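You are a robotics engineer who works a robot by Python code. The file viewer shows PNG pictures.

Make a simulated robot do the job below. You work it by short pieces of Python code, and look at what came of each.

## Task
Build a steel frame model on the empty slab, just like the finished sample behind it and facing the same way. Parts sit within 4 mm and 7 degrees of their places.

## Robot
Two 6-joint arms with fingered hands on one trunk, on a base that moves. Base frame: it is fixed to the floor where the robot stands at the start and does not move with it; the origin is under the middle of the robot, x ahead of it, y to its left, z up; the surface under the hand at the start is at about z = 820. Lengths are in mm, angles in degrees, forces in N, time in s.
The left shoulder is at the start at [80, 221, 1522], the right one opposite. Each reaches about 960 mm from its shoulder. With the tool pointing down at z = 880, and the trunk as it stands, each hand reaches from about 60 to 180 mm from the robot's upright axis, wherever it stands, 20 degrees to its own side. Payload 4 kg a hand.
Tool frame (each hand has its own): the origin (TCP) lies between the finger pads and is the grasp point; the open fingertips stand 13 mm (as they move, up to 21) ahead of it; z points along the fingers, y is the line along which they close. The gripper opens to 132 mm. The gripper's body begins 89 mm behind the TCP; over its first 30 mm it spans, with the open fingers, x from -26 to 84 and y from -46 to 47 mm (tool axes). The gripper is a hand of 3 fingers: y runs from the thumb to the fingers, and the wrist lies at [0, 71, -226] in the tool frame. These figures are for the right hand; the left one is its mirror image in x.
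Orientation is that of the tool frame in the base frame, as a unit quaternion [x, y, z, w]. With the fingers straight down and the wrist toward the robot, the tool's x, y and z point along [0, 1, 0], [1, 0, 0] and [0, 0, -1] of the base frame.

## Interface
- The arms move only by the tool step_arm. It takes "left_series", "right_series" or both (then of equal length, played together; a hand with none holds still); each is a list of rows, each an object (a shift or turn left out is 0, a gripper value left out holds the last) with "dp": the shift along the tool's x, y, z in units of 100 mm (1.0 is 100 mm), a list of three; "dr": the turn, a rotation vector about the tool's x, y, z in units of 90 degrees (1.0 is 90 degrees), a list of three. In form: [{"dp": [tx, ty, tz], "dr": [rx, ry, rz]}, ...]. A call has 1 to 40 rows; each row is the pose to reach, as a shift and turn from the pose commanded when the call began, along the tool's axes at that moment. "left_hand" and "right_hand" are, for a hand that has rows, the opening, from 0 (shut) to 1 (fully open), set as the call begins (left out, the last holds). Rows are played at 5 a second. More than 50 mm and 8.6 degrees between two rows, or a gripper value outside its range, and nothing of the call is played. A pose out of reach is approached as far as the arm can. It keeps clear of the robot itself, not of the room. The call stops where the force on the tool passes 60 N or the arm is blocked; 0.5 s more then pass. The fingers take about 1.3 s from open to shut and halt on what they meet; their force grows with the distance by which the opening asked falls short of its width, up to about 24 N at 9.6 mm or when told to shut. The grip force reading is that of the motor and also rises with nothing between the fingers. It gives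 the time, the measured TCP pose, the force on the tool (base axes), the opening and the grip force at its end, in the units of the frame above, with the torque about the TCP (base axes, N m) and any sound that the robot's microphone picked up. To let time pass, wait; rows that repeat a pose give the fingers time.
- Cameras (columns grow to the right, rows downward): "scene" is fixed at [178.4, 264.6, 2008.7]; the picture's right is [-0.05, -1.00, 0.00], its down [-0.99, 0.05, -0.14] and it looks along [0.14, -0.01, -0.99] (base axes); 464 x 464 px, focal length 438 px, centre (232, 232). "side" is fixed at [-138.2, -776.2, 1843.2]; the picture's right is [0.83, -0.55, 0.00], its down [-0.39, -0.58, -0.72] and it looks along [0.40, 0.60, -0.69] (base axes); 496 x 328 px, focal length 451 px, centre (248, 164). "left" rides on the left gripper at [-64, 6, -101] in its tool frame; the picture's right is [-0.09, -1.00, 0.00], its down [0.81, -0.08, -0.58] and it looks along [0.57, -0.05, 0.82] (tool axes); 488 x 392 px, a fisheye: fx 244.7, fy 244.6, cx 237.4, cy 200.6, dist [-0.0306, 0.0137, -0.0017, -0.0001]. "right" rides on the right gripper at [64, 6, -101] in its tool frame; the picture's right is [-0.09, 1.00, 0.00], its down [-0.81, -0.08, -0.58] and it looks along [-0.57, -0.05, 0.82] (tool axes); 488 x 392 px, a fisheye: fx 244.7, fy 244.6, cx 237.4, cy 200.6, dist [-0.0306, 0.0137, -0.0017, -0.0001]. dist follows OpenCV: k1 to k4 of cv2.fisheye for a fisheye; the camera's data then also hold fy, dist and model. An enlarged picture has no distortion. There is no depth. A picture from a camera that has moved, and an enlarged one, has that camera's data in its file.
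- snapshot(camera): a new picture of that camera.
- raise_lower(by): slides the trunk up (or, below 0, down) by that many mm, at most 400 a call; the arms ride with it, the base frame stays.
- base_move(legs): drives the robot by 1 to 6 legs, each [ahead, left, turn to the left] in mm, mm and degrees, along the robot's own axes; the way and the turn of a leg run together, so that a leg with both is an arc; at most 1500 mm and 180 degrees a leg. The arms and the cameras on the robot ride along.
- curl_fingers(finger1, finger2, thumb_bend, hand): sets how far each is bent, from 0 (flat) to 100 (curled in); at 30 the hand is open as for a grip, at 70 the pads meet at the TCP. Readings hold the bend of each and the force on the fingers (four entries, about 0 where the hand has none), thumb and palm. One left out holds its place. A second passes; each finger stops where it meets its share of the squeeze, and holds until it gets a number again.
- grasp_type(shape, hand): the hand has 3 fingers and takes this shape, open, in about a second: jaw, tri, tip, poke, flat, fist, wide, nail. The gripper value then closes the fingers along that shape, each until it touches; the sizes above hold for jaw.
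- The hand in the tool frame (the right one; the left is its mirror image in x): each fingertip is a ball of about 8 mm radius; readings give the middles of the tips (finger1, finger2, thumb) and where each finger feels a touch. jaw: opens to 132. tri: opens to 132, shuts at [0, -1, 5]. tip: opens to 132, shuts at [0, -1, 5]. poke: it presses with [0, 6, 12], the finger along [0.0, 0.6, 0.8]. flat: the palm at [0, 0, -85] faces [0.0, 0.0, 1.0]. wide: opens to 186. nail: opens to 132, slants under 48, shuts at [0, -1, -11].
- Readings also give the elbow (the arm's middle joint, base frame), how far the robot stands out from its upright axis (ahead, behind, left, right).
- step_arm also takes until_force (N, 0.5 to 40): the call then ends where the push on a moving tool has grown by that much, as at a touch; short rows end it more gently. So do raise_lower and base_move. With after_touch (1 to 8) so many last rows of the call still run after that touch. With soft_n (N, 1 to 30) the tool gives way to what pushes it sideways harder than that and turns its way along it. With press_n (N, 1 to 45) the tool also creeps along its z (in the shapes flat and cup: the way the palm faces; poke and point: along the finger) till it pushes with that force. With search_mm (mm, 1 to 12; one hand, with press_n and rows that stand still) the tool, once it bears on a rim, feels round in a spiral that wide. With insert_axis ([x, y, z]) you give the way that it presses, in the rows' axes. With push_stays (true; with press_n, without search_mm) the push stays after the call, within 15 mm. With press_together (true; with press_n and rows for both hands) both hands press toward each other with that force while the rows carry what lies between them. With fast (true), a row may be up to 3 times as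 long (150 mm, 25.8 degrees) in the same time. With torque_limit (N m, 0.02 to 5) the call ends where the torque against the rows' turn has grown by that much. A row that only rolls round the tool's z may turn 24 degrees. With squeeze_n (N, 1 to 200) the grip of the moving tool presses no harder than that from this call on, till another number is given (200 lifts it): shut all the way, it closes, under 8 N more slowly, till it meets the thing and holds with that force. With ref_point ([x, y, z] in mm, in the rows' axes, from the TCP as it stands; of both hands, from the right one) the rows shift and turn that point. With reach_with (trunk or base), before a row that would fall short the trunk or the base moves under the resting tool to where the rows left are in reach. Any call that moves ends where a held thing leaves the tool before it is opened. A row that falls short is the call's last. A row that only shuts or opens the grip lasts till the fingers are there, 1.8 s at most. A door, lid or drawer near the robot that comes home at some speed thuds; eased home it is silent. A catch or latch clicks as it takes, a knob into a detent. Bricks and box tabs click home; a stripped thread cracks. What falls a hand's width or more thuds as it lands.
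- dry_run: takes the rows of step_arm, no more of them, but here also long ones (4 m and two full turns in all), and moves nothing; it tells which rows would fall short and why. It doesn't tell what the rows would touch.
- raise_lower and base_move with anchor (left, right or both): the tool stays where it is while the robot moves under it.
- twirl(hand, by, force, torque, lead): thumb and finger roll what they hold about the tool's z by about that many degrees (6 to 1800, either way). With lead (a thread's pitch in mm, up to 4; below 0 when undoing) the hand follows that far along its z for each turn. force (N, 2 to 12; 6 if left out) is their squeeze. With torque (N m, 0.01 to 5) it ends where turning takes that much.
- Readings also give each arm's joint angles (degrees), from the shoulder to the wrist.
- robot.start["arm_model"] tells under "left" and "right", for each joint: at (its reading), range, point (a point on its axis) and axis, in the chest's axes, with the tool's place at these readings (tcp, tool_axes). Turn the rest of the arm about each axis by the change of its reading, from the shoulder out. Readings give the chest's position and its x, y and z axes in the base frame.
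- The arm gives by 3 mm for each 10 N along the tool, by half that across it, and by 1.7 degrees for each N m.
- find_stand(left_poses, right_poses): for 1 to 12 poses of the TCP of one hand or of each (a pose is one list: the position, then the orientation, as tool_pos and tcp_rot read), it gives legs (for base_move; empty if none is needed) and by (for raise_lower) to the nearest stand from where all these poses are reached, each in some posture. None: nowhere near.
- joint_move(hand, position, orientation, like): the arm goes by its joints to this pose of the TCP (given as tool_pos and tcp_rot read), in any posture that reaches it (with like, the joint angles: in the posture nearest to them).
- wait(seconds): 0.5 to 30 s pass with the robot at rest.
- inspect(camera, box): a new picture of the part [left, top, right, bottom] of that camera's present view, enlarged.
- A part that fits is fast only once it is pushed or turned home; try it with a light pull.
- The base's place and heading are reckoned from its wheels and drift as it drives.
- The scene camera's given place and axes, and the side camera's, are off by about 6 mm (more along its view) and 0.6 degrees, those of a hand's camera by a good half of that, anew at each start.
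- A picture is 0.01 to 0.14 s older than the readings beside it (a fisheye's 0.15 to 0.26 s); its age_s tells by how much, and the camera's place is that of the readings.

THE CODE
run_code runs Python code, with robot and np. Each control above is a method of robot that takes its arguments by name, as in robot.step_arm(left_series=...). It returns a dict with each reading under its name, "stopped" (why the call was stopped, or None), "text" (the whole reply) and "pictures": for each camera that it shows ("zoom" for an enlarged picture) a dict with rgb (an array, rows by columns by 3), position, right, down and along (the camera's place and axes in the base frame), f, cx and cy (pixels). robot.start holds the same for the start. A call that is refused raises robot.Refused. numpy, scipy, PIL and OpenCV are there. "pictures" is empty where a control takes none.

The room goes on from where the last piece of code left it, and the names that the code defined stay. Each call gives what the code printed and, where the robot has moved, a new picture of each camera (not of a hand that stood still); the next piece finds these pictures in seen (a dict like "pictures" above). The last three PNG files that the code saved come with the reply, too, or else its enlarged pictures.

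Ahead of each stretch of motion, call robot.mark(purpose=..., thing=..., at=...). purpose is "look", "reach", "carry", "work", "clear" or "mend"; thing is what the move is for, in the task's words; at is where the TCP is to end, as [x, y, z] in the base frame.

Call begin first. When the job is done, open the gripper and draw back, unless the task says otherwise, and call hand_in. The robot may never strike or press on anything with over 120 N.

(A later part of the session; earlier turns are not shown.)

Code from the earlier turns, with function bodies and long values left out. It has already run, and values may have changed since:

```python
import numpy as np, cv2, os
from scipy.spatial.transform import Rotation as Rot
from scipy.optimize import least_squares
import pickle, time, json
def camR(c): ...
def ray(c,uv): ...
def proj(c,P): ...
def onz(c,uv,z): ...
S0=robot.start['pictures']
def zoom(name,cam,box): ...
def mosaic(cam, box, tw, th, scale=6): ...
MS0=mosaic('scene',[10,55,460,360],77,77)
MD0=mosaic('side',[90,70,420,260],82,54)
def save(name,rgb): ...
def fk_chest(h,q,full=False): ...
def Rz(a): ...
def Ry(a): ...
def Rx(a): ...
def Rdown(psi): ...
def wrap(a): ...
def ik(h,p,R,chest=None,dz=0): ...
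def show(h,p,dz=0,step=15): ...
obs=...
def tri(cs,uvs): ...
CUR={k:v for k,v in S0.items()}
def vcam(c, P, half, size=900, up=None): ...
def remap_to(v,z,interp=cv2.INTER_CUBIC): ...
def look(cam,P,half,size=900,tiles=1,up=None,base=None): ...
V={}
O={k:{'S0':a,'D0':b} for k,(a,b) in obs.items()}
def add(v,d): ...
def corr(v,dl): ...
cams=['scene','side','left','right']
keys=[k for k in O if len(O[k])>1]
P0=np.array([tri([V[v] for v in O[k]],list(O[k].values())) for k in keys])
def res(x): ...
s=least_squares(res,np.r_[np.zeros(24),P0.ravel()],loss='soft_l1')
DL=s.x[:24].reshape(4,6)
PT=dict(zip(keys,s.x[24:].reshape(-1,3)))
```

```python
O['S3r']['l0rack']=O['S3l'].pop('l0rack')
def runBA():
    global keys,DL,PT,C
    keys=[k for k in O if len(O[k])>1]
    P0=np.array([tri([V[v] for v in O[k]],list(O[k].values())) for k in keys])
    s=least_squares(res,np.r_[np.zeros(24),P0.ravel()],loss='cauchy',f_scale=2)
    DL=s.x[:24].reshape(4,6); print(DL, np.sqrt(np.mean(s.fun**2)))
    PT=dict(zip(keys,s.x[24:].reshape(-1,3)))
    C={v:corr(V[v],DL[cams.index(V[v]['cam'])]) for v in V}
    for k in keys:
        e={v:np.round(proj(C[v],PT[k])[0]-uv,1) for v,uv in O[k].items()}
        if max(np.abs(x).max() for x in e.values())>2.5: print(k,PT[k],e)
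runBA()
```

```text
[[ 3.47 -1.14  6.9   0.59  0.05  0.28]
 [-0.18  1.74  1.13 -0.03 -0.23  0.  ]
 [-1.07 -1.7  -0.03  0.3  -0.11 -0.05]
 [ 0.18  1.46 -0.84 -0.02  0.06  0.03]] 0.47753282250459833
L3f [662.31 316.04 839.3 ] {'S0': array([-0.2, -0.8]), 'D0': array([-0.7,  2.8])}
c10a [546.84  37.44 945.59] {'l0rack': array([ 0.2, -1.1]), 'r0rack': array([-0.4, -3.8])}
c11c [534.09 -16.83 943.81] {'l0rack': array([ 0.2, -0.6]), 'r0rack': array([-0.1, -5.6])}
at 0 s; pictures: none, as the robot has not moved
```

```python
lib=r'''
def B(x0,x1,y0,y1,z0,z1,R=None,c=None,kind='b'):
    cc=np.array([(x0+x1)/2,(y0+y1)/2,(z0+z1)/2]); h=np.abs([(x1-x0)/2,(y1-y0)/2,(z1-z0)/2])
    if R is None: R=np.eye(3)
    else: cc=np.array(c)+R@cc
    return (kind,cc,h,R)
def CY(x,y,r,z0,z1): return B(x-r,x+r,y-r,y+r,z0,z1,kind='c')
def CI(x,y,r,z): return B(x-r,x+r,y-r,y+r,z,z,kind='o')
def ring(x,y,o,i,z0,z1): return [B(x-o,x+o,y-o,y+o,z0,z1),B(x-i,x+i,y-i,y+i,z1,z1,kind='r')]
def m_col(G,red):
    # origin: under the foot plate; brackets to +x and -y
    hw=G['hw'];T=G['cT']
    L=[B(-G['fw'],G['fw'],-G['fw'],G['fw'],0,G['ft']),B(-G['sw'],G['sw'],-G['sw'],G['sw'],G['ft'],G['h0']),
       B(-hw,hw,-hw,hw,G['h0'],T),
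       B(hw,G['bl'],-G['bw'],G['bw'],G['b0'],G['b1']),B(-G['bw'],G['bw'],-G['bl'],-hw,G['b0'],G['b1']),
       CY(G['pd'],0,G['pr'],G['b1'],G['p1']),CY(0,-G['pd'],G['pr'],G['b1'],G['p1']),
       B(-G['gw'],G['gw'],-G['gw'],G['gw'],-G['gl'],0)]
    if red: L.append(B(-G['hi'],G['hi'],-G['hi'],G['hi'],T,T,kind='r'))
    return L
def m_beam(G,long):
    d=G['dL'] if long else G['dS']; w=G['mw']; H=G['mH']; e=d+G['me']
    return [B(-e,e,-w,w,0,H),CI(d,0,G['mr'],H),CI(-d,0,G['mr'],H)]
def m_deck(G):
    l=G['kl'];w=G['kw']
    return [B(-l,l,-w,w,G['k0'],G['k1']),B(-G['krl'],G['krl'],G['kri'],G['kro'],G['k1'],G['k2']),B(-G['krl'],G['krl'],-G['kro'],-G['kri'],G['k1'],G['k2'])]
def m_brace(G,long):
    l=G['yL'] if long else G['yS']; w=G['yw']
    L=[B(-l,l,-w,w,0,G['yh']),B(-G['ytl'],G['ytl'],-G['ytw'],G['ytw'],G['yt0'],G['yt1'])]
    for s in (1,-1):
        a=np.array([s*(l-G['ya']),0,G['yaz']]); b=np.array([s*G['yb'],0,G['ybz']]); d=b-a; n=np.linalg.norm(d); d=d/n
        R=np.c_[d,[0,1,0],np.cross(d,[0,1,0])]
        L.append(B(0,n,-G['ydw'],G['ydw'],-G['ydt'],G['ydt'],R=R,c=a))
    return L
def m_slab(G):
    # origin: middle of the top face
    L=[B(-G['sx'],G['sx'],-G['sy'],G['sy'],-G['st'],0)]
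    for a in (1,-1):
        for b in (1,-1):
            L+=ring(a*G['ax'],b*G['ay'],G['so'],G['si'],0,G['sh'])
            L.append(CI(a*G['wx'],b*G['wy'],G['wr'],0.6))
            L.append(B(a*G['ax']+b*G['ri'],a*G['ax']+b*G['ro'],-G['rL'],G['rL'],0,G['rh']))
            L.append(B(-G['rS'],G['rS'],a*G['ay']+b*G['ri'],a*G['ay']+b*G['ro'],0,G['rh']))
    return L
def m_rack(G):
    L=[B(-G['qx'],G['qx'],-G['qy'],G['qy'],-G['qt'],0)]
    for a in (1,-1):
        for b in (1,-1): L.append(CI(a*G['qwx'],b*G['qwy'],G['wr'],0.6))
    for i in (0,1):
        for j in range(4):
            x=G['q0x']+i*G['qp']; y=G['q0y']-j*G['qp']; o=G['qo']
            L.append(B(x-o,x+o,y-o,y+o,0,G['qh']))
    return L
def model(G,kind):
    return {'red':lambda:m_col(G,1),'org':lambda:m_col(G,0),'L':lambda:m_beam(G,1),'S':lambda:m_beam(G,0),'deck':lambda:m_deck(G),
            'bL':lambda:m_brace(G,1),'bS':lambda:m_brace(G,0),'slab':lambda:m_slab(G),'rack':lambda:m_rack(G)}[kind]()
def pose(G,n):
    o=OBJ[n]
    R=Rz(G[n+'.a'])@Ry(G.get(n+'.ry',0))@Rx(G.get(n+'.rx',0))
    z=G.get(n+'.z',0)+(o['z'](G) if 'z' in o else 0)
    return R,np.array([G[n+'.x'],G[n+'.y'],z])
def vpose(G,v,n):
    # pose of thing n in view v: a held thing rides with the tool
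    if n in v.get('held',{}):
        hn=v['held'][n]; R=Rot.from_rotvec(np.radians([G[hn+'.r%d'%i] for i in range(3)])).as_matrix()@HELD[hn]
        t=np.array([G[hn+'.t%d'%i] for i in range(3)]); p,Rt=v['tool'][hn[0]]
        return Rt@R,p+Rt@t
    return pose(G,n)
def cam_of(G,v):
    k=v['cam']; dl=np.array([G[k+'.c%d'%i] for i in range(6)])
    if k in('left','right'):
        Rt=v['tool'][k[0]][1]; dl=np.r_[Rt@dl[:3],Rt@dl[3:]]
        n=v.get('grp')
        if n+'.c0' in G: dl=dl+np.array([G[n+'.c%d'%i] for i in range(6)])
    return corr(v,dl)
def samples(prims,step,eye):
    out=[]
    for i,(kind,c,h,R) in enumerate(prims):
        if kind in 'br':
            for ax in range(3):
                if h[ax]<1.0: continue
                n=max(1,int(2*h[ax]/step)); ts=(np.arange(n)+.5)/n*2-1
                ts=ts*max(0,(h[ax]-0.7)/h[ax]); o=[a for a in range(3) if a!=ax]
                for s1 in (1,-1):
                    for s2 in (1,-1):
                        if kind=='r' and s2==-1: continue
                        for t in ts:
                            u=np.zeros(3);u[ax]=t;u[o[0]]=s1;u[o[1]]=s2;d=np.zeros(3);d[ax]=1; out.append((i,*u,*d))
        elif kind=='o':
            for a in np.arange(16)*np.pi/8: out.append((i,np.cos(a),np.sin(a),0,-np.sin(a),np.cos(a),0))
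        else:
            e=R.T@(eye-c); a=np.arctan2(e[1],e[0])
            for t in np.linspace(-.5,.8,5):
                for s in (1,-1): out.append((i,np.cos(a+s*np.pi/2),np.sin(a+s*np.pi/2),t,0,0,1))
            for b in a+np.pi+np.linspace(-1,1,3): out.append((i,np.cos(b)*.9,np.sin(b)*.9,.97,-np.sin(b),np.cos(b),0))
    return np.array(out)
def spts(prims,S):
    i=S[:,0].astype(int); c=np.array([p[1] for p in prims])[i];h=np.array([p[2] for p in prims])[i];R=np.array([p[3] for p in prims])[i]
    return c+np.einsum('nij,nj->ni',R,h*S[:,1:4]),np.einsum('nij,nj->ni',R,S[:,4:7])
def occluders(G,v):
    L=[]
    for n in v['objs']:
        R,t=vpose(G,v,n)
        for kind,c,h,Rp in model(G,OBJ[n]['kind']):
            if kind=='b': L.append((t+R@c,np.maximum(h-0.12,0.01),R@Rp))
            if kind=='c': L.append((t+R@c,h*[.68,.68,.9],R@Rp))
    return L
def visible(P,eye,occ,caps=()):
    vis=np.ones(len(P),bool); d=eye-P; D=np.linalg.norm(d,axis=1); d=d/D[:,None]
    for c,h,R in occ:
        o=(P-c)@R; dd=d@R; dd=np.where(np.abs(dd)<1e-9,1e-9,dd)
        t1=(-h-o)/dd;t2=(h-o)/dd; tn=np.minimum(t1,t2).max(1); tf=np.maximum(t1,t2).min(1)
        vis&=~((tf>np.maximum(tn,0))&(tn<D))
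    for c,r in caps:
        t=np.clip(((c-P)*d).sum(1),0,D); vis&=np.linalg.norm(P+d*t[:,None]-c,axis=1)>r
    return vis
def vis_samples(G,v,names,step):
    c=cam_of(G,v); eye=np.array(c['position']); occ=occluders(G,v); H,W=v['rgb'].shape[:2]; out={}
    for n in names:
        if n not in v['objs']: continue
        R,t=vpose(G,v,n); pr=model(G,OBJ[n]['kind']); S=samples(pr,step,R.T@(eye-t)); P,T=spts(pr,S); P=P@R.T+t;T=T@R.T
        uv=proj(c,P); ok=(uv[:,0]>12)&(uv[:,0]<W-12)&(uv[:,1]>12)&(uv[:,1]<H-12)&((P-eye)@np.array(c['along'])>5)
        if ok.any(): ok[ok]=visible(P[ok],eye,occ,v.get('caps',()))
        if 'mask' in v and ok.any(): ok[ok]=v['mask'][uv[ok,1].astype(int),uv[ok,0].astype(int)]
        if not ok.any(): continue
        tt=proj(c,P+T*.3)-uv; ln=np.linalg.norm(tt,axis=1); sc=c['f']/np.linalg.norm(P-eye,axis=1); ok&=ln>0.3*sc*0.25
        tt/=np.maximum(ln,1e-9)[:,None]
        if ok.any(): out[n]=(S[ok],uv[ok],np.c_[-tt[ok,1],tt[ok,0]],sc[ok])
    return out
def find_edges(v,uv,nr,rng,thr=2.0):
    if 'g' not in v: v['g']=cv2.GaussianBlur(np.sqrt(v['rgb'].astype('f4')+8)*20,(0,0),0.9)
    K=int(np.ceil(rng.max()))+2; s=np.arange(-K,K+.01,.5); tg=np.c_[nr[:,1],-nr[:,0]]; prof=0
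    for o in (-2,0,2):
        q=uv[:,None,:]+s[None,:,None]*nr[:,None,:]+o*tg[:,None,:]-.5
        prof=prof+cv2.remap(v['g'],q[...,0].astype('f4'),q[...,1].astype('f4'),cv2.INTER_LINEAR)/3
    g=np.linalg.norm(prof[:,2:]-prof[:,:-2],axis=2); s=s[1:-1]
    pk=np.zeros_like(g,bool); pk[:,1:-1]=(g[:,1:-1]>=g[:,2:])&(g[:,1:-1]>g[:,:-2])
    sc=np.where(pk&(np.abs(s)[None]<=rng[:,None]),np.sqrt(g)*np.exp(-.5*(s[None]/rng[:,None])**2),0)
    j=np.clip(sc.argmax(1),1,len(s)-2); i=np.arange(len(uv)); a,b,c=g[i,j-1],g[i,j],g[i,j+1]
    off=s[j]+.5*np.clip(.5*(a-c)/np.minimum(a-2*b+c,-1e-6),-1,1)
    return off,(sc.max(1)>0)&(b>thr),b
def fit(G,views,names,free,rngs=(3,1.5,.8),step=3,prior=None,verbose=True):
    prior=prior or {}; free=list(free)
    for rg in rngs:
        M=[]
        for v in views:
            for n,(S,uv,nr,sc) in vis_samples(G,v,names,step).items():
                off,ok,g=find_edges(v,uv,nr,np.maximum(rg*sc,2.0))
                if ok.any(): M.append((v,n,S[ok],(uv+off[:,None]*nr)[ok],nr[ok],np.minimum(1,g[ok]/8)**.5/np.hypot(np.maximum(.15,rg/5)*sc[ok],.5)*v.get('w',1),sc[ok]))
        def rs(x,raw=False):
            H=dict(G); H.update(zip(free,x)); r=[]; cs={}; ms={}
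            for v,n,S,uv,nr,w,sc in M:
                if id(v) not in cs: cs[id(v)]=cam_of(H,v)
                k=OBJ[n]['kind']
                if k not in ms: ms[k]=model(H,k)
                R,t=vpose(H,v,n); P,_=spts(ms[k],S); e=((proj(cs[id(v)],P@R.T+t)-uv)*nr).sum(1)
                if raw: r.append(e/sc)
                else: e=e*w; r.append(np.sign(e)*np.sqrt(np.log1p(e*e)))
            if raw: return r
            r.append(np.array([(H[k]-prior[k][0])/prior[k][1] if k in prior else (H[k]-G[k])/5 for k in free]))
            return np.concatenate(r)
        s=least_squares(rs,np.array([G[k] for k in free],float),method='lm',max_nfev=6*(len(free)+1))
        G.update(zip(free,s.x))
    e=rs(s.x,True); sd=np.sqrt(np.diag(np.linalg.inv(s.jac.T@s.jac)))
    if verbose:
        a=np.concatenate(e); print('n',len(a),'median |e| mm %.3f'%np.median(np.abs(a)))
        if verbose>1:
            for m,x in zip(M,e): print('  ',m[0].get('name'),m[1],len(x),'%.2f'%np.median(np.abs(x)))
    return dict(zip(free,sd))
def overlay(G,v,names=None,step=1.5,crop=None,scale=1):
    im=v['rgb'].copy()
    if scale!=1: im=cv2.resize(im,None,fx=scale,fy=scale,interpolation=cv2.INTER_CUBIC)
    for n,(S,uv,nr,sc) in vis_samples(G,v,names or v['objs'],step).items():
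        for p in uv*scale-.5: cv2.circle(im,(int(round(p[0]*8)),int(round(p[1]*8))),7,(0,255,120),-1,cv2.LINE_AA,3)
    if crop: im=im[int(crop[1]*scale):int(crop[3]*scale),int(crop[0]*scale):int(crop[2]*scale)]
    return im
'''
open('lib.py','w').write(lib); exec(lib)
for k in PT: 
    if k[0] in 'LSr' or k[:2] in('sl','sm','so') or k[:2] in('br','bL','c1'): print(k,PT[k],end='; ')
```

```text
slabBL [370.25 364.44 834.21]; slabFL [190.87 326.45 834.2 ]; slabFR [243.76  79.2  834.24]; smpFR [444.04 427.61 834.15]; smpBR [623.23 466.15 834.18]; rkFL [432.75  52.38 826.64]; rkFR [ 496.31 -243.33  826.7 ]; rkBR [ 675.44 -205.1   826.66]; L1n [161.05 617.36 839.19]; L2f [293.25 528.69 839.26]; L2n [146.37 533.06 839.25]; S1f [337.64 445.12 839.21]; S1n [260.45 452.82 839.21]; L3f [662.31 316.04 839.3 ]; L3n [523.87 264.34 839.2 ]; S2l [692.96 406.99 839.31]; S4f [ 802.6  -216.56  839.22]; S4n [ 725.07 -218.01  839.28]; sockBL [349.02 332.39 849.95]; sockFL [222.78 305.29 849.85]; brS [ 653.14 -146.31  921.4 ]; rkBL [612.07  91.07 826.71]; c10a [546.84  37.44 945.59]; c10b [523.88  32.4  944.76]; c10c [518.83  55.34 944.61]; c10d [541.7   60.37 944.43]; br10a [547.63  14.89 921.57]; br10b [532.21  11.71 924.  ]; br10c [567.24  45.81 925.15]; br10d [563.93  61.04 924.43]; c11a [561.98 -32.18 948.86]; c11b [539.4  -39.92 944.08]; c11c [534.09 -16.83 943.81]; c11d [556.78  -9.92 947.94]; bLa [627.72 -12.3  921.6 ]; bLb [620.47 -14.15 921.38]; bLc [615.06  11.02 921.32]; bLd [622.2   12.8  921.47]; S3r [701.71  23.86 839.18]; slabBR [422.8  117.56 834.17];
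at 0 s; pictures: none, as the robot has not moved
```

```python
G=dict(zt=823.3,hw=12,cT=108,fw=12,ft=3,sw=9,h0=80,bl=34,bw=8,b0=82,b1=86,pd=26,pr=2.3,p1=98,gw=6.5,gl=12,hi=7.7,
 dL=73.5,dS=38.75,mw=8,mH=16,me=12,mr=3.6,kl=72,kw=27,k0=0,k1=2,k2=8,krl=70,kri=9,kro=18,
 yL=80,yS=45,yw=4,yh=8,ytl=12,ytw=4,yt0=80,yt1=95,ya=4,yaz=6,yb=8,ybz=84,ydw=3,ydt=3,
 sx=98.7,sy=133.4,st=10,ax=64.7,ay=99.5,so=15.5,si=7.7,sh=16,wx=91.7,wy=126.3,wr=3.5,ri=5,ro=9,rL=58,rS=35,rh=6,
 qx=98.6,qy=158.3,qt=3,qwx=91.6,qwy=151.3,q0x=-61,q0y=127,qp=73.7,qo=13.5,qh=12)
for i,k in enumerate(cams):
    d=DL[i]
    if k in('left','right'):
        Rt=Rot.from_quat(robot.start[k+'_tcp_rot']).as_matrix(); d=np.r_[Rt.T@d[:3],Rt.T@d[3:]]
    for j in range(6): G[k+'.c%d'%j]=d[j]
OBJ={}; HELD={}
def put(n,kind,x,y,a,z):
    OBJ[n]=dict(kind=kind,z=z); G[n+'.x']=x;G[n+'.y']=y;G[n+'.a']=a
put('slab','slab',306.9,221.9,12,lambda G:G['zt']+G['st'])
c=(PT['smpFR']+PT['smpBR'])/2+Rz(12)@[0,126.3,0]; put('smp','slab',c[0],c[1],12,lambda G:G['zt']+G['st'])
c=(PT['rkFL']+PT['rkBR'])/2; put('rack','rack',c[0],c[1],12.1,lambda G:G['zt']+G['qt'])
for i in (0,1):
    for j in range(4):
        py=PT['p%d%dy'%(i,j)]; c=py+Rz(12)@[0,26,0]
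        put('c%d%d'%(i,j),'red' if (i+j)%2==0 else 'org',c[0],c[1],12,lambda G:G['zt']+G['qt']+G['qh'])
S0c=cam_of(G,MS0); D0c=cam_of(G,MD0)
def beam(n,kind,a,b): put(n,kind,(a[0]+b[0])/2,(a[1]+b[1])/2,np.degrees(np.arctan2(a[1]-b[1],a[0]-b[0])),lambda G:G['zt'])
beam('L1','L',onz(S0c,(533,1194),839.2)[0],PT['L1n']); beam('L2','L',PT['L2f'],PT['L2n']); beam('L3','L',PT['L3f'],PT['L3n'])
beam('L4','L',*onz(D0c,[(1486,408),(1701,538)],839.2)); beam('S1','S',PT['S1f'],PT['S1n']); beam('S2','S',PT['S2l'],onz(S0c,(1164,320),839.2)[0])
beam('S3','S',*onz(D0c,[(1307,387),(1400,460)],839.2)); beam('S4','S',PT['S4f'],PT['S4n'])
def deck(n,cs):
    P=onz(S0c,cs,825.5); a=(P[0]+P[1])/2; b=(P[2]+P[3])/2; beam(n,'deck',a,b); print(n,np.linalg.norm(a-b),np.linalg.norm(P[0]-P[1]))
deck('K1',[(953,498),(1066,470),(1141,759),(1026,790)]); deck('K2',[(1327,409),(1429,353),(1581,610),(1479,667)]); deck('K3',[(2119,890),(2239,906),(2211,1218),(2089,1202)])
c=(PT['bLa']+PT['bLb']+PT['bLc']+PT['bLd'])/4; put('bL','bL',c[0],c[1],102,lambda G:G['zt']+G['qt']); put('bS','bS',*PT['brS'][:2],102,lambda G:G['zt']+G['qt'])
ALL=list(OBJ)
for n,v in V.items():
    v['name']=n; v['objs']=list(ALL)
    if v['cam'] in('left','right'):
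        v['tool']={v['cam'][0]:(np.array(robot.start[v['cam']+'_tool_pos']),Rot.from_quat(robot.start[v['cam']+'_tcp_rot']).as_matrix())}; v['grp']=v['cam'][0]+'0'
        v['mask']=cv2.erode((v['rgb'].max(2)>0).astype('u1'),np.ones((21,21)))>0
print(PT['p00y']-[G['rack.x'],G['rack.y'],0],Rz(-12.1)@(np.array([G['c00.x'],G['c00.y'],0])-[G['rack.x'],G['rack.y'],0]))
save('a.png',overlay(G,MD0,crop=(250,120,1900,1050))); save('b.png',overlay(G,V['l0rack'],step=1)); save('c.png',overlay(G,V['l0slab'],step=1))
```

```text
K1 145.84237914606135 54.98109233244109
K2 145.13119026912346 55.858790447826955
K3 145.13671212461685 55.202170110418265
[-89.04  81.92 936.1 ] [-69.84 124.76   0.  ]
at 0 s; pictures: a.png, b.png, c.png
```

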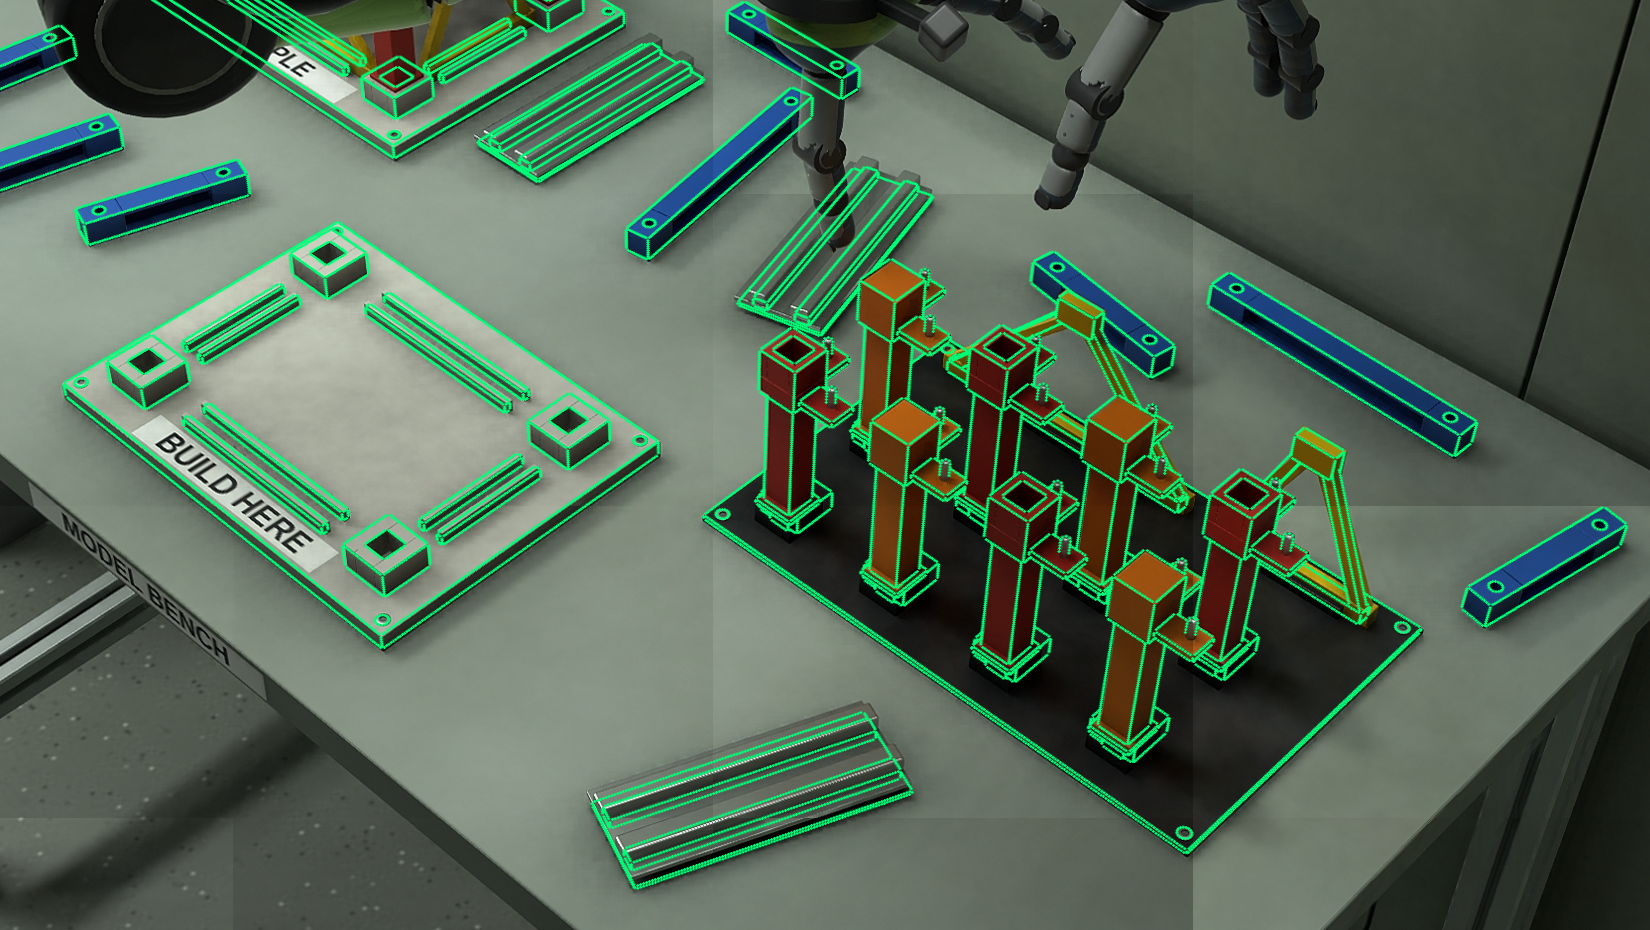

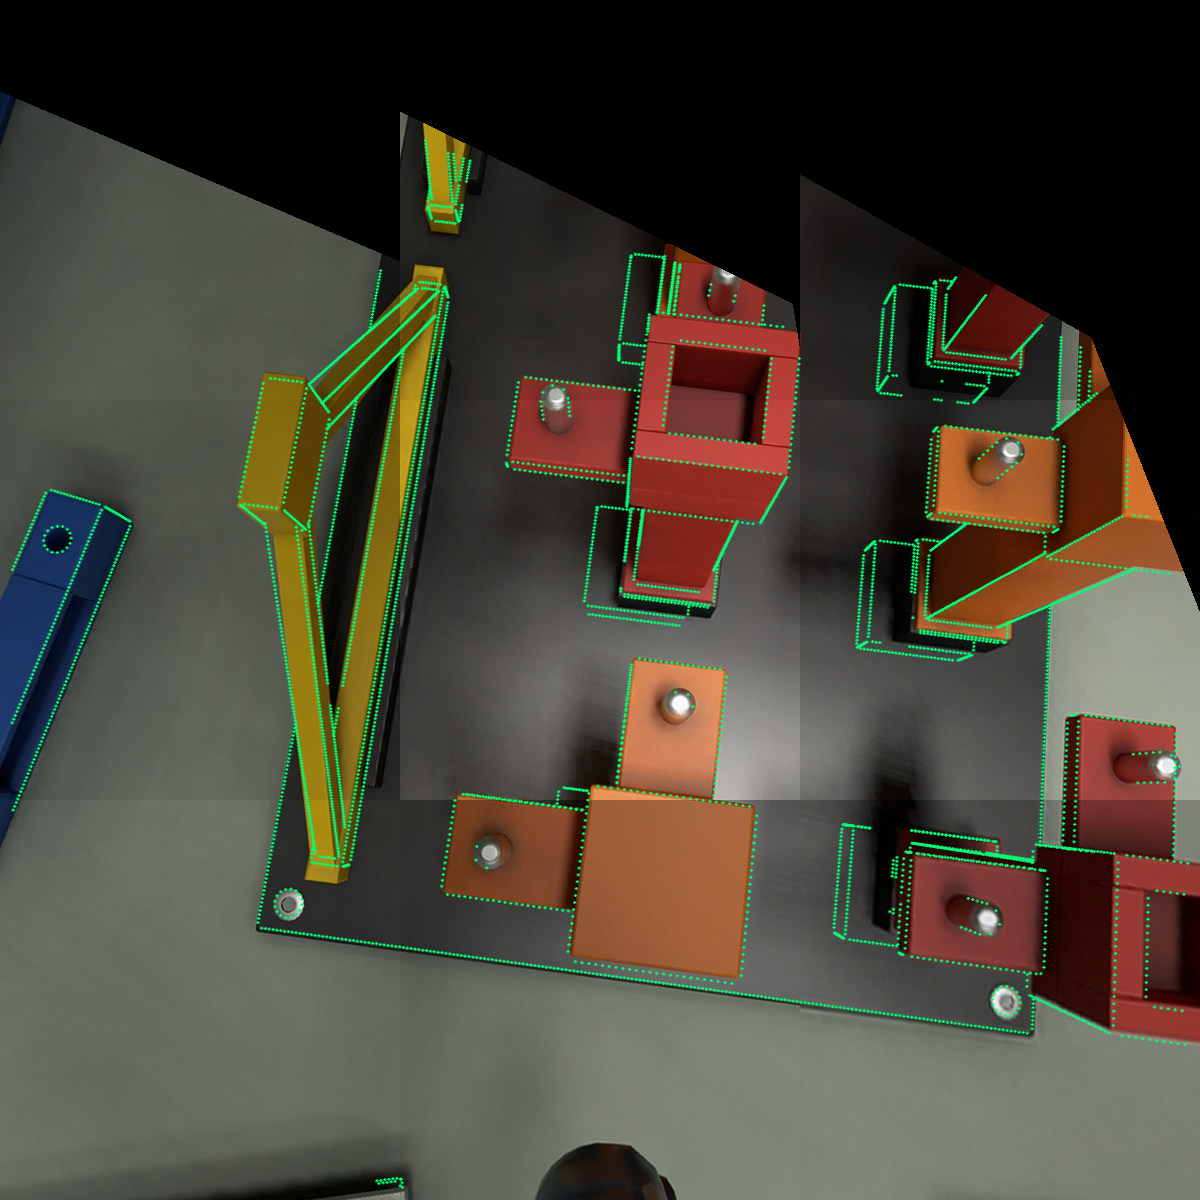

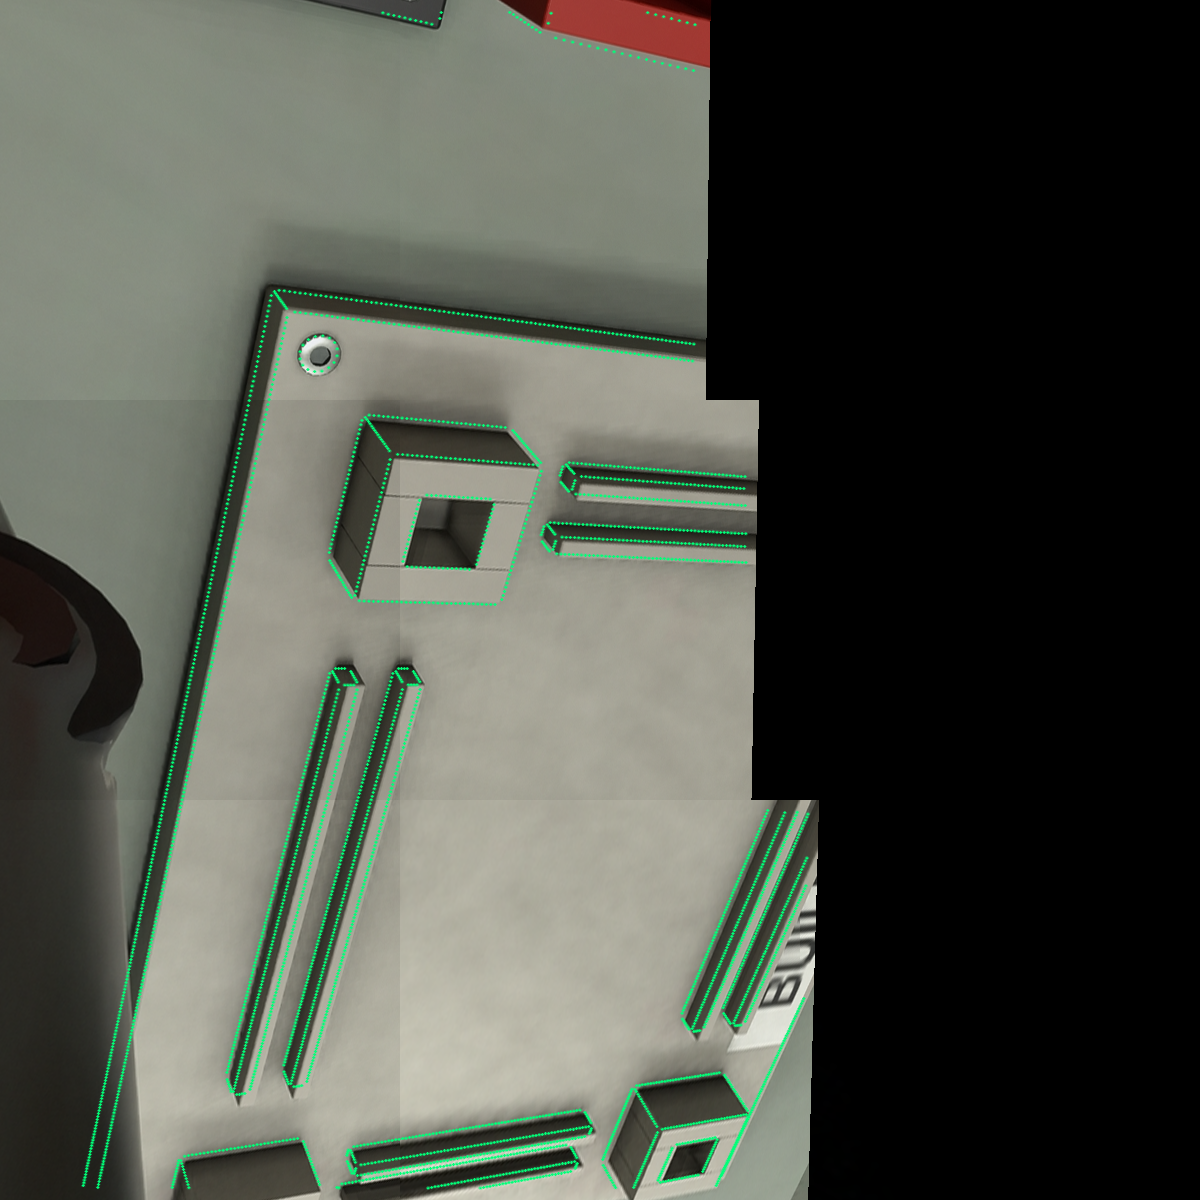

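```python
def toolposes(r):
    return {h[0]:(np.array(r[h+'_tool_pos'],float),Rot.from_quat(r[h+'_tcp_rot']).as_matrix()) for h in('left','right')}
RD_=robot.start; GRP={'left':'l0','right':'r0'}
def look(cam,P,half,size=900,tiles=1,up=None,name=None):
    base=CUR[cam]
    v=vcam(base,P,half,size,up); H,W=base['rgb'].shape[:2]
    ref,mref=remap_to(v,base); out=ref.copy(); got=np.zeros((size,size),bool); seam=np.zeros((size,size),bool)
    for i in range(tiles):
        for j in range(tiles):
            t=np.linspace(0,1,5); s=size/tiles
            uv=np.array([[(i+a)*s,(j+b)*s] for a in t for b in t])
            q=proj(base,v['position']+ray(v,uv)*100)
            x0,y0=np.floor(q.min(0))-1; x1,y1=np.ceil(q.max(0))+1
            x0=max(0,x0);y0=max(0,y0);x1=min(W,x1);y1=min(H,y1)
            if x1-x0<8 or y1-y0<8: continue
            try: z=dict(robot.inspect(camera=cam,box=[int(x0),int(y0),int(x1),int(y1)])['pictures']['zoom'])
            except Exception as e: print('insp',e); continue
            if np.abs(np.array(z['position'])-base['position']).max()>0.25: print('camera moved',z['position'],base['position'])
            for k in ('position','right','down','along'): z[k]=base[k]
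            im,m=remap_to(v,z)
            t=np.zeros_like(m); t[int(j*s):int((j+1)*s)+1,int(i*s):int((i+1)*s)+1]=True
            m&=t; mm=m&mref&(ref.max(2)>25)
            if mm.sum()>500: im=np.clip(im*np.median((ref[mm]+1.)/(im[mm]+1.),axis=0),0,255).astype('u1')
            out[m]=im[m]; got|=m
    v['rgb']=out; v['cam']=cam; v['tool']=toolposes(RD_); v['grp']=GRP.get(cam); v['objs']=list(ALL); v['name']=name
    v['mask']=cv2.erode(got.astype('u1'),np.ones((21,21)))>0
    v['held']=dict(globals().get('HOLD',{}))
    if name: V[name]=v
    return v
save('a.png',look('left',[590,270,830],140,1200,3,name='l0deck')['rgb'])
save('b.png',look('side',[G['K3.x'],G['K3.y'],830],85,900,1)['rgb'])
save('c.png',look('right',[750,-90,830],170,1200,3,name='r0beam')['rgb'])
```

```text
at 0 s; pictures: a.png, b.png, c.png
```

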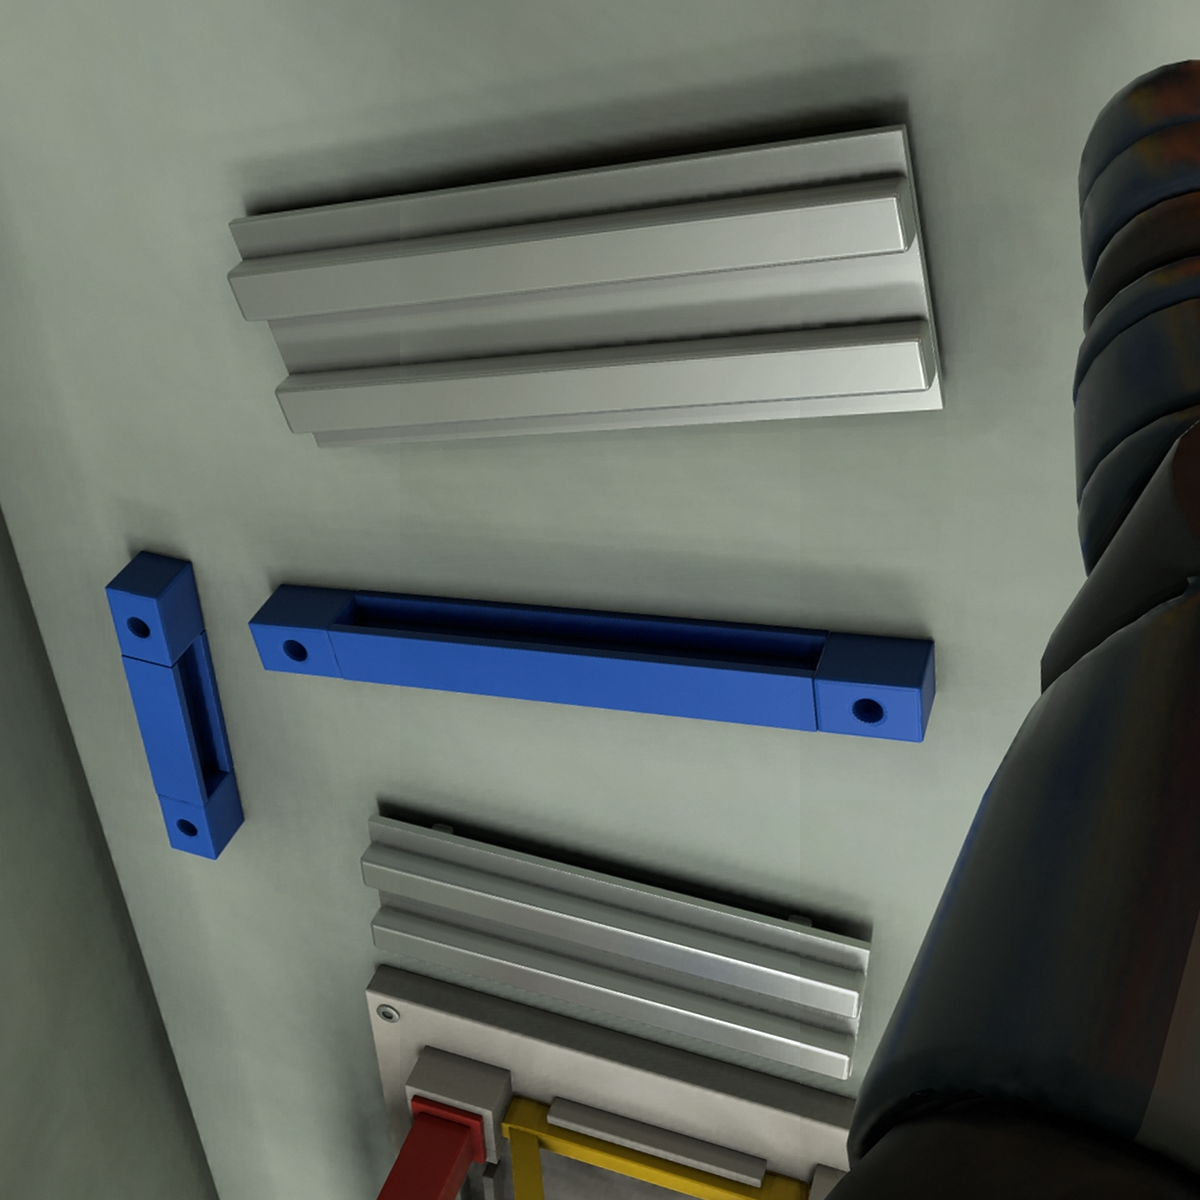

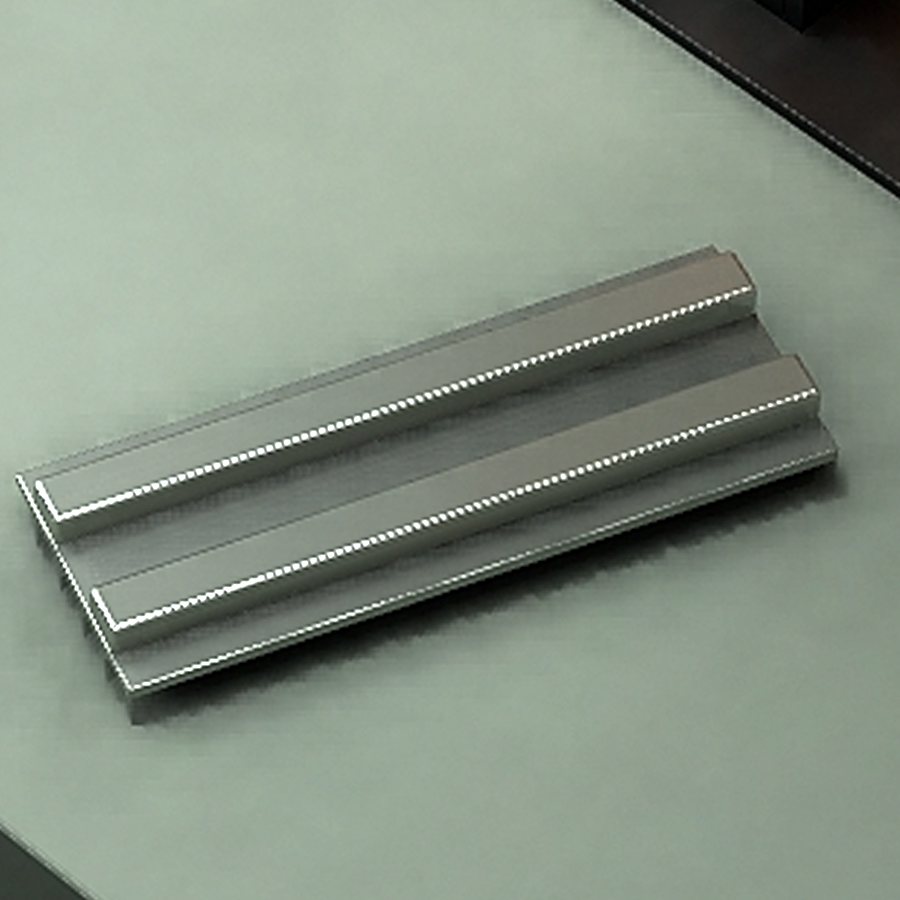

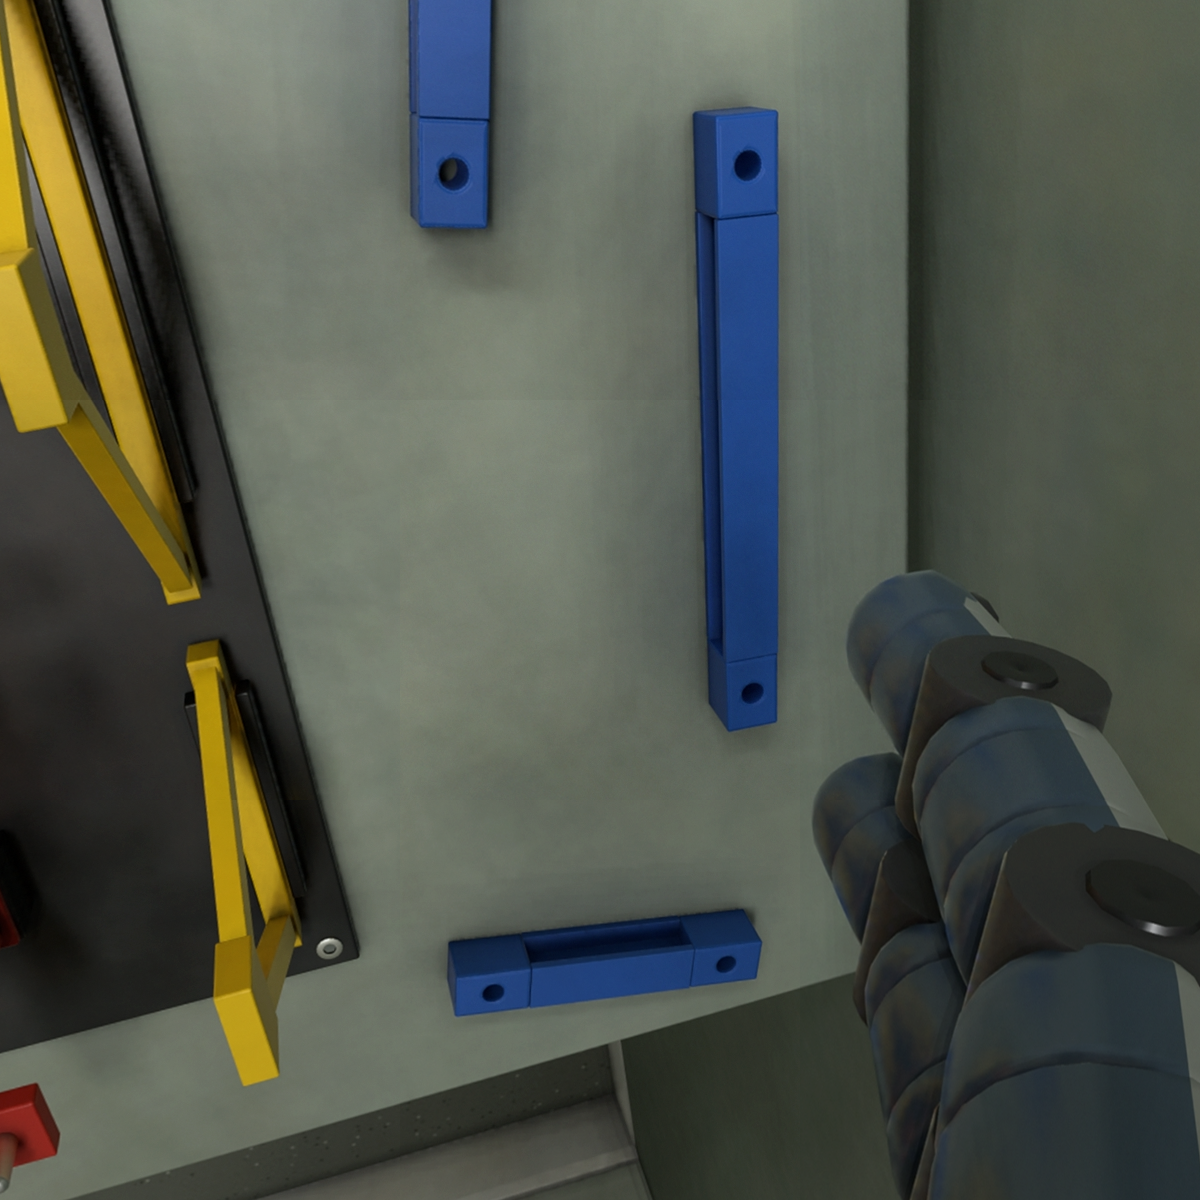

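```python
def robot_caps(r,cam):
    L=[]; Rc=np.array(r['chest axes']).T; pc=np.array(r['chest position'])
    def seg(a,b,r0,r1=None):
        r1=r0 if r1 is None else r1; n=max(2,int(np.linalg.norm(b-a)/(min(r0,r1)*.7))+1)
        for t in np.linspace(0,1,n): L.append((a+(b-a)*t,r0+(r1-r0)*t))
    for h in('left','right'):
        p,R=toolposes(r)[h[0]]; sg=1 if h=='right' else -1
        _,_,pts,_=fk_chest(h,r[h+'_joint angles'],True); pts=pts@Rc.T+pc
        for tip,b in zip(r[h+'_fingertips'],([12*sg,30,-85],[-12*sg,30,-85],[0,-30,-85])):
            tip=np.array(tip); b=np.array(b,float); b[0]=tip[0]
            mid=np.array([tip[0],tip[1]*0.75+np.sign(b[1])*16,-38])
            seg(p+R@tip,p+R@mid,10,16); seg(p+R@mid,p+R@b,16,17)
        if cam!=h:
            seg(pts[0],pts[1],85);seg(pts[1],pts[3],65);seg(pts[3],pts[5],62);seg(pts[5],p+R@[0,0,-115],55,48)
            seg(p+R@[30*sg,6,-125],p+R@[70*sg,6,-110],22)
    return L
for n,v in V.items(): v['caps']=robot_caps(robot.start,v['cam'])
G.update(k0=6,k1=8,k2=15,q0x=-69.8,q0y=124.8,yL=84,yS=49,hw=11.7,so=14.8,st=11,zt=822.8,rL=59,rS=35,rh=8,ri=5,ro=9,fw=11.5,sw=8.5,ya=4,mH=16)
def deck(n,cs):
    P=onz(S0c,cs,831); a=(P[0]+P[1])/2; b=(P[2]+P[3])/2; beam(n,'deck',a,b)
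deck('K1',[(953,498),(1066,470),(1141,759),(1026,790)]); deck('K2',[(1327,409),(1429,353),(1581,610),(1479,667)]); deck('K3',[(2119,890),(2239,906),(2211,1218),(2089,1202)])
dims='zt hw cT fw ft sw h0 bl bw b0 b1 pd pr p1 hi dL dS mw mH me mr kl kw k1 k2 krl kri kro yL yS yw yh ytl ytw yt0 yt1 ya yaz yb ybz ydw ydt sx sy st ax ay so si sh wx wy wr ri ro rL rS rh qx qy qt qwx qwy q0x q0y qp qo qh'.split()
camk=[k+'.c%d'%i for k in cams for i in range(6)]
camprior={k+'.c%d'%i:(0,([4,4,6,.4,.4,.4] if k in('scene','side') else [2.2]*3+[.22]*3)[i]) for k in cams for i in range(6)}
def pk(names,ks='xya'): return [n+'.'+k for n in names for k in ks]
t=time.time()
sd=fit(G,list(V.values()),ALL,dims+pk(ALL)+camk,rngs=(2.5,1.5,.8),step=5,prior=camprior)
print(time.time()-t)
print({k:round(float(G[k]),2) for k in dims}); print({k:round(float(G[k]),2) for k in camk})
for n in ALL: print(n,[round(float(G[n+'.'+k]),2) for k in 'xya'])
save('a.png',overlay(G,V['l0deck'])); save('b.png',overlay(G,V['r0rack'],step=1))
```

```text
n 14126 median |e| mm 0.128
266.7431743144989
{'zt': 823.8, 'hw': 11.81, 'cT': 101.85, 'fw': 12.34, 'ft': 0.62, 'sw': 8.67, 'h0': 76.62, 'bl': 33.62, 'bw': 7.84, 'b0': 76.59, 'b1': 81.97, 'pd': 25.81, 'pr': 2.46, 'p1': 91.82, 'hi': 7.38, 'dL': 73.36, 'dS': 38.63, 'mw': 7.86, 'mH': 17.24, 'me': 11.7, 'mr': 3.29, 'kl': 72.1, 'kw': 27.58, 'k1': 8.91, 'k2': 16.55, 'krl': 71.6, 'kri': 8.74, 'kro': 19.01, 'yL': 83.32, 'yS': 48.37, 'yw': 3.97, 'yh': 11.87, 'ytl': 12.66, 'ytw': 3.87, 'yt0': 79.11, 'yt1': 96.48, 'ya': 5.09, 'yaz': 7.89, 'yb': 8.14, 'ybz': 78.36, 'ydw': 2.92, 'ydt': 4.24, 'sx': 98.95, 'sy': 133.7, 'st': 11.29, 'ax': 64.45, 'ay': 99.13, 'so': 14.76, 'si': 7.34, 'sh': 15.84, 'wx': 90.8, 'wy': 125.91, 'wr': 3.79, 'ri': 4.7, 'ro': 8.32, 'rL': 59.17, 'rS': 34.45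, 'rh': 7.77, 'qx': 98.89, 'qy': 158.35, 'qt': 3.36, 'qwx': 91.3, 'qwy': 150.9, 'q0x': -68.96, 'q0y': 124.02, 'qp': 73.44, 'qo': 12.5, 'qh': 17.14}
{'scene.c0': 4.88, 'scene.c1': -2.85, 'scene.c2': 3.63, 'scene.c3': 0.64, 'scene.c4': 0.06, 'scene.c5': 0.3, 'side.c0': 2.54, 'side.c1': 4.11, 'side.c2': -3.51, 'side.c3': 0.06, 'side.c4': -0.27, 'side.c5': 0.06, 'left.c0': -1.41, 'left.c1': -1.1, 'left.c2': -1.1, 'left.c3': -0.13, 'left.c4': 0.16, 'left.c5': 0.22, 'right.c0': 1.36, 'right.c1': -0.25, 'right.c2': 0.52, 'right.c3': 0.14, 'right.c4': 0.07, 'right.c5': -0.01}
slab [307.35, 221.37, 12.15]
smp [506.5, 568.28, 12.13]
rack [553.65, -75.38, 12.15]
c00 [459.75, 31.05, 12.14]
c01 [475.14, -40.64, 12.23]
c02 [490.54, -112.31, 12.17]
c03 [506.06, -184.05, 12.06]
c10 [532.42, 46.65, 12.24]
c11 [547.85, -25.01, 12.1]
c12 [563.24, -96.75, 12.28]
c13 [578.71, -168.48, 12.17]
L1 [235.16, 621.27, 4.89]
L2 [220.8, 529.03, -1.74]
L3 [592.4, 289.25, 20.55]
L4 [783.05, -41.41, 99.17]
S1 [299.79, 447.35, -5.71]
S2 [699.12, 367.53, 101.0]
S3 [699.12, 62.61, 92.25]
S4 [762.36, -215.74, 1.07]
K1 [562.62, 391.25, 12.29]
K2 [610.8, 198.78, 26.86]
K3 [339.32, -108.85, -10.4]
bL [620.71, -0.31, 102.12]
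bS [651.92, -145.73, 102.15]
at 0 s; pictures: a.png, b.png
```

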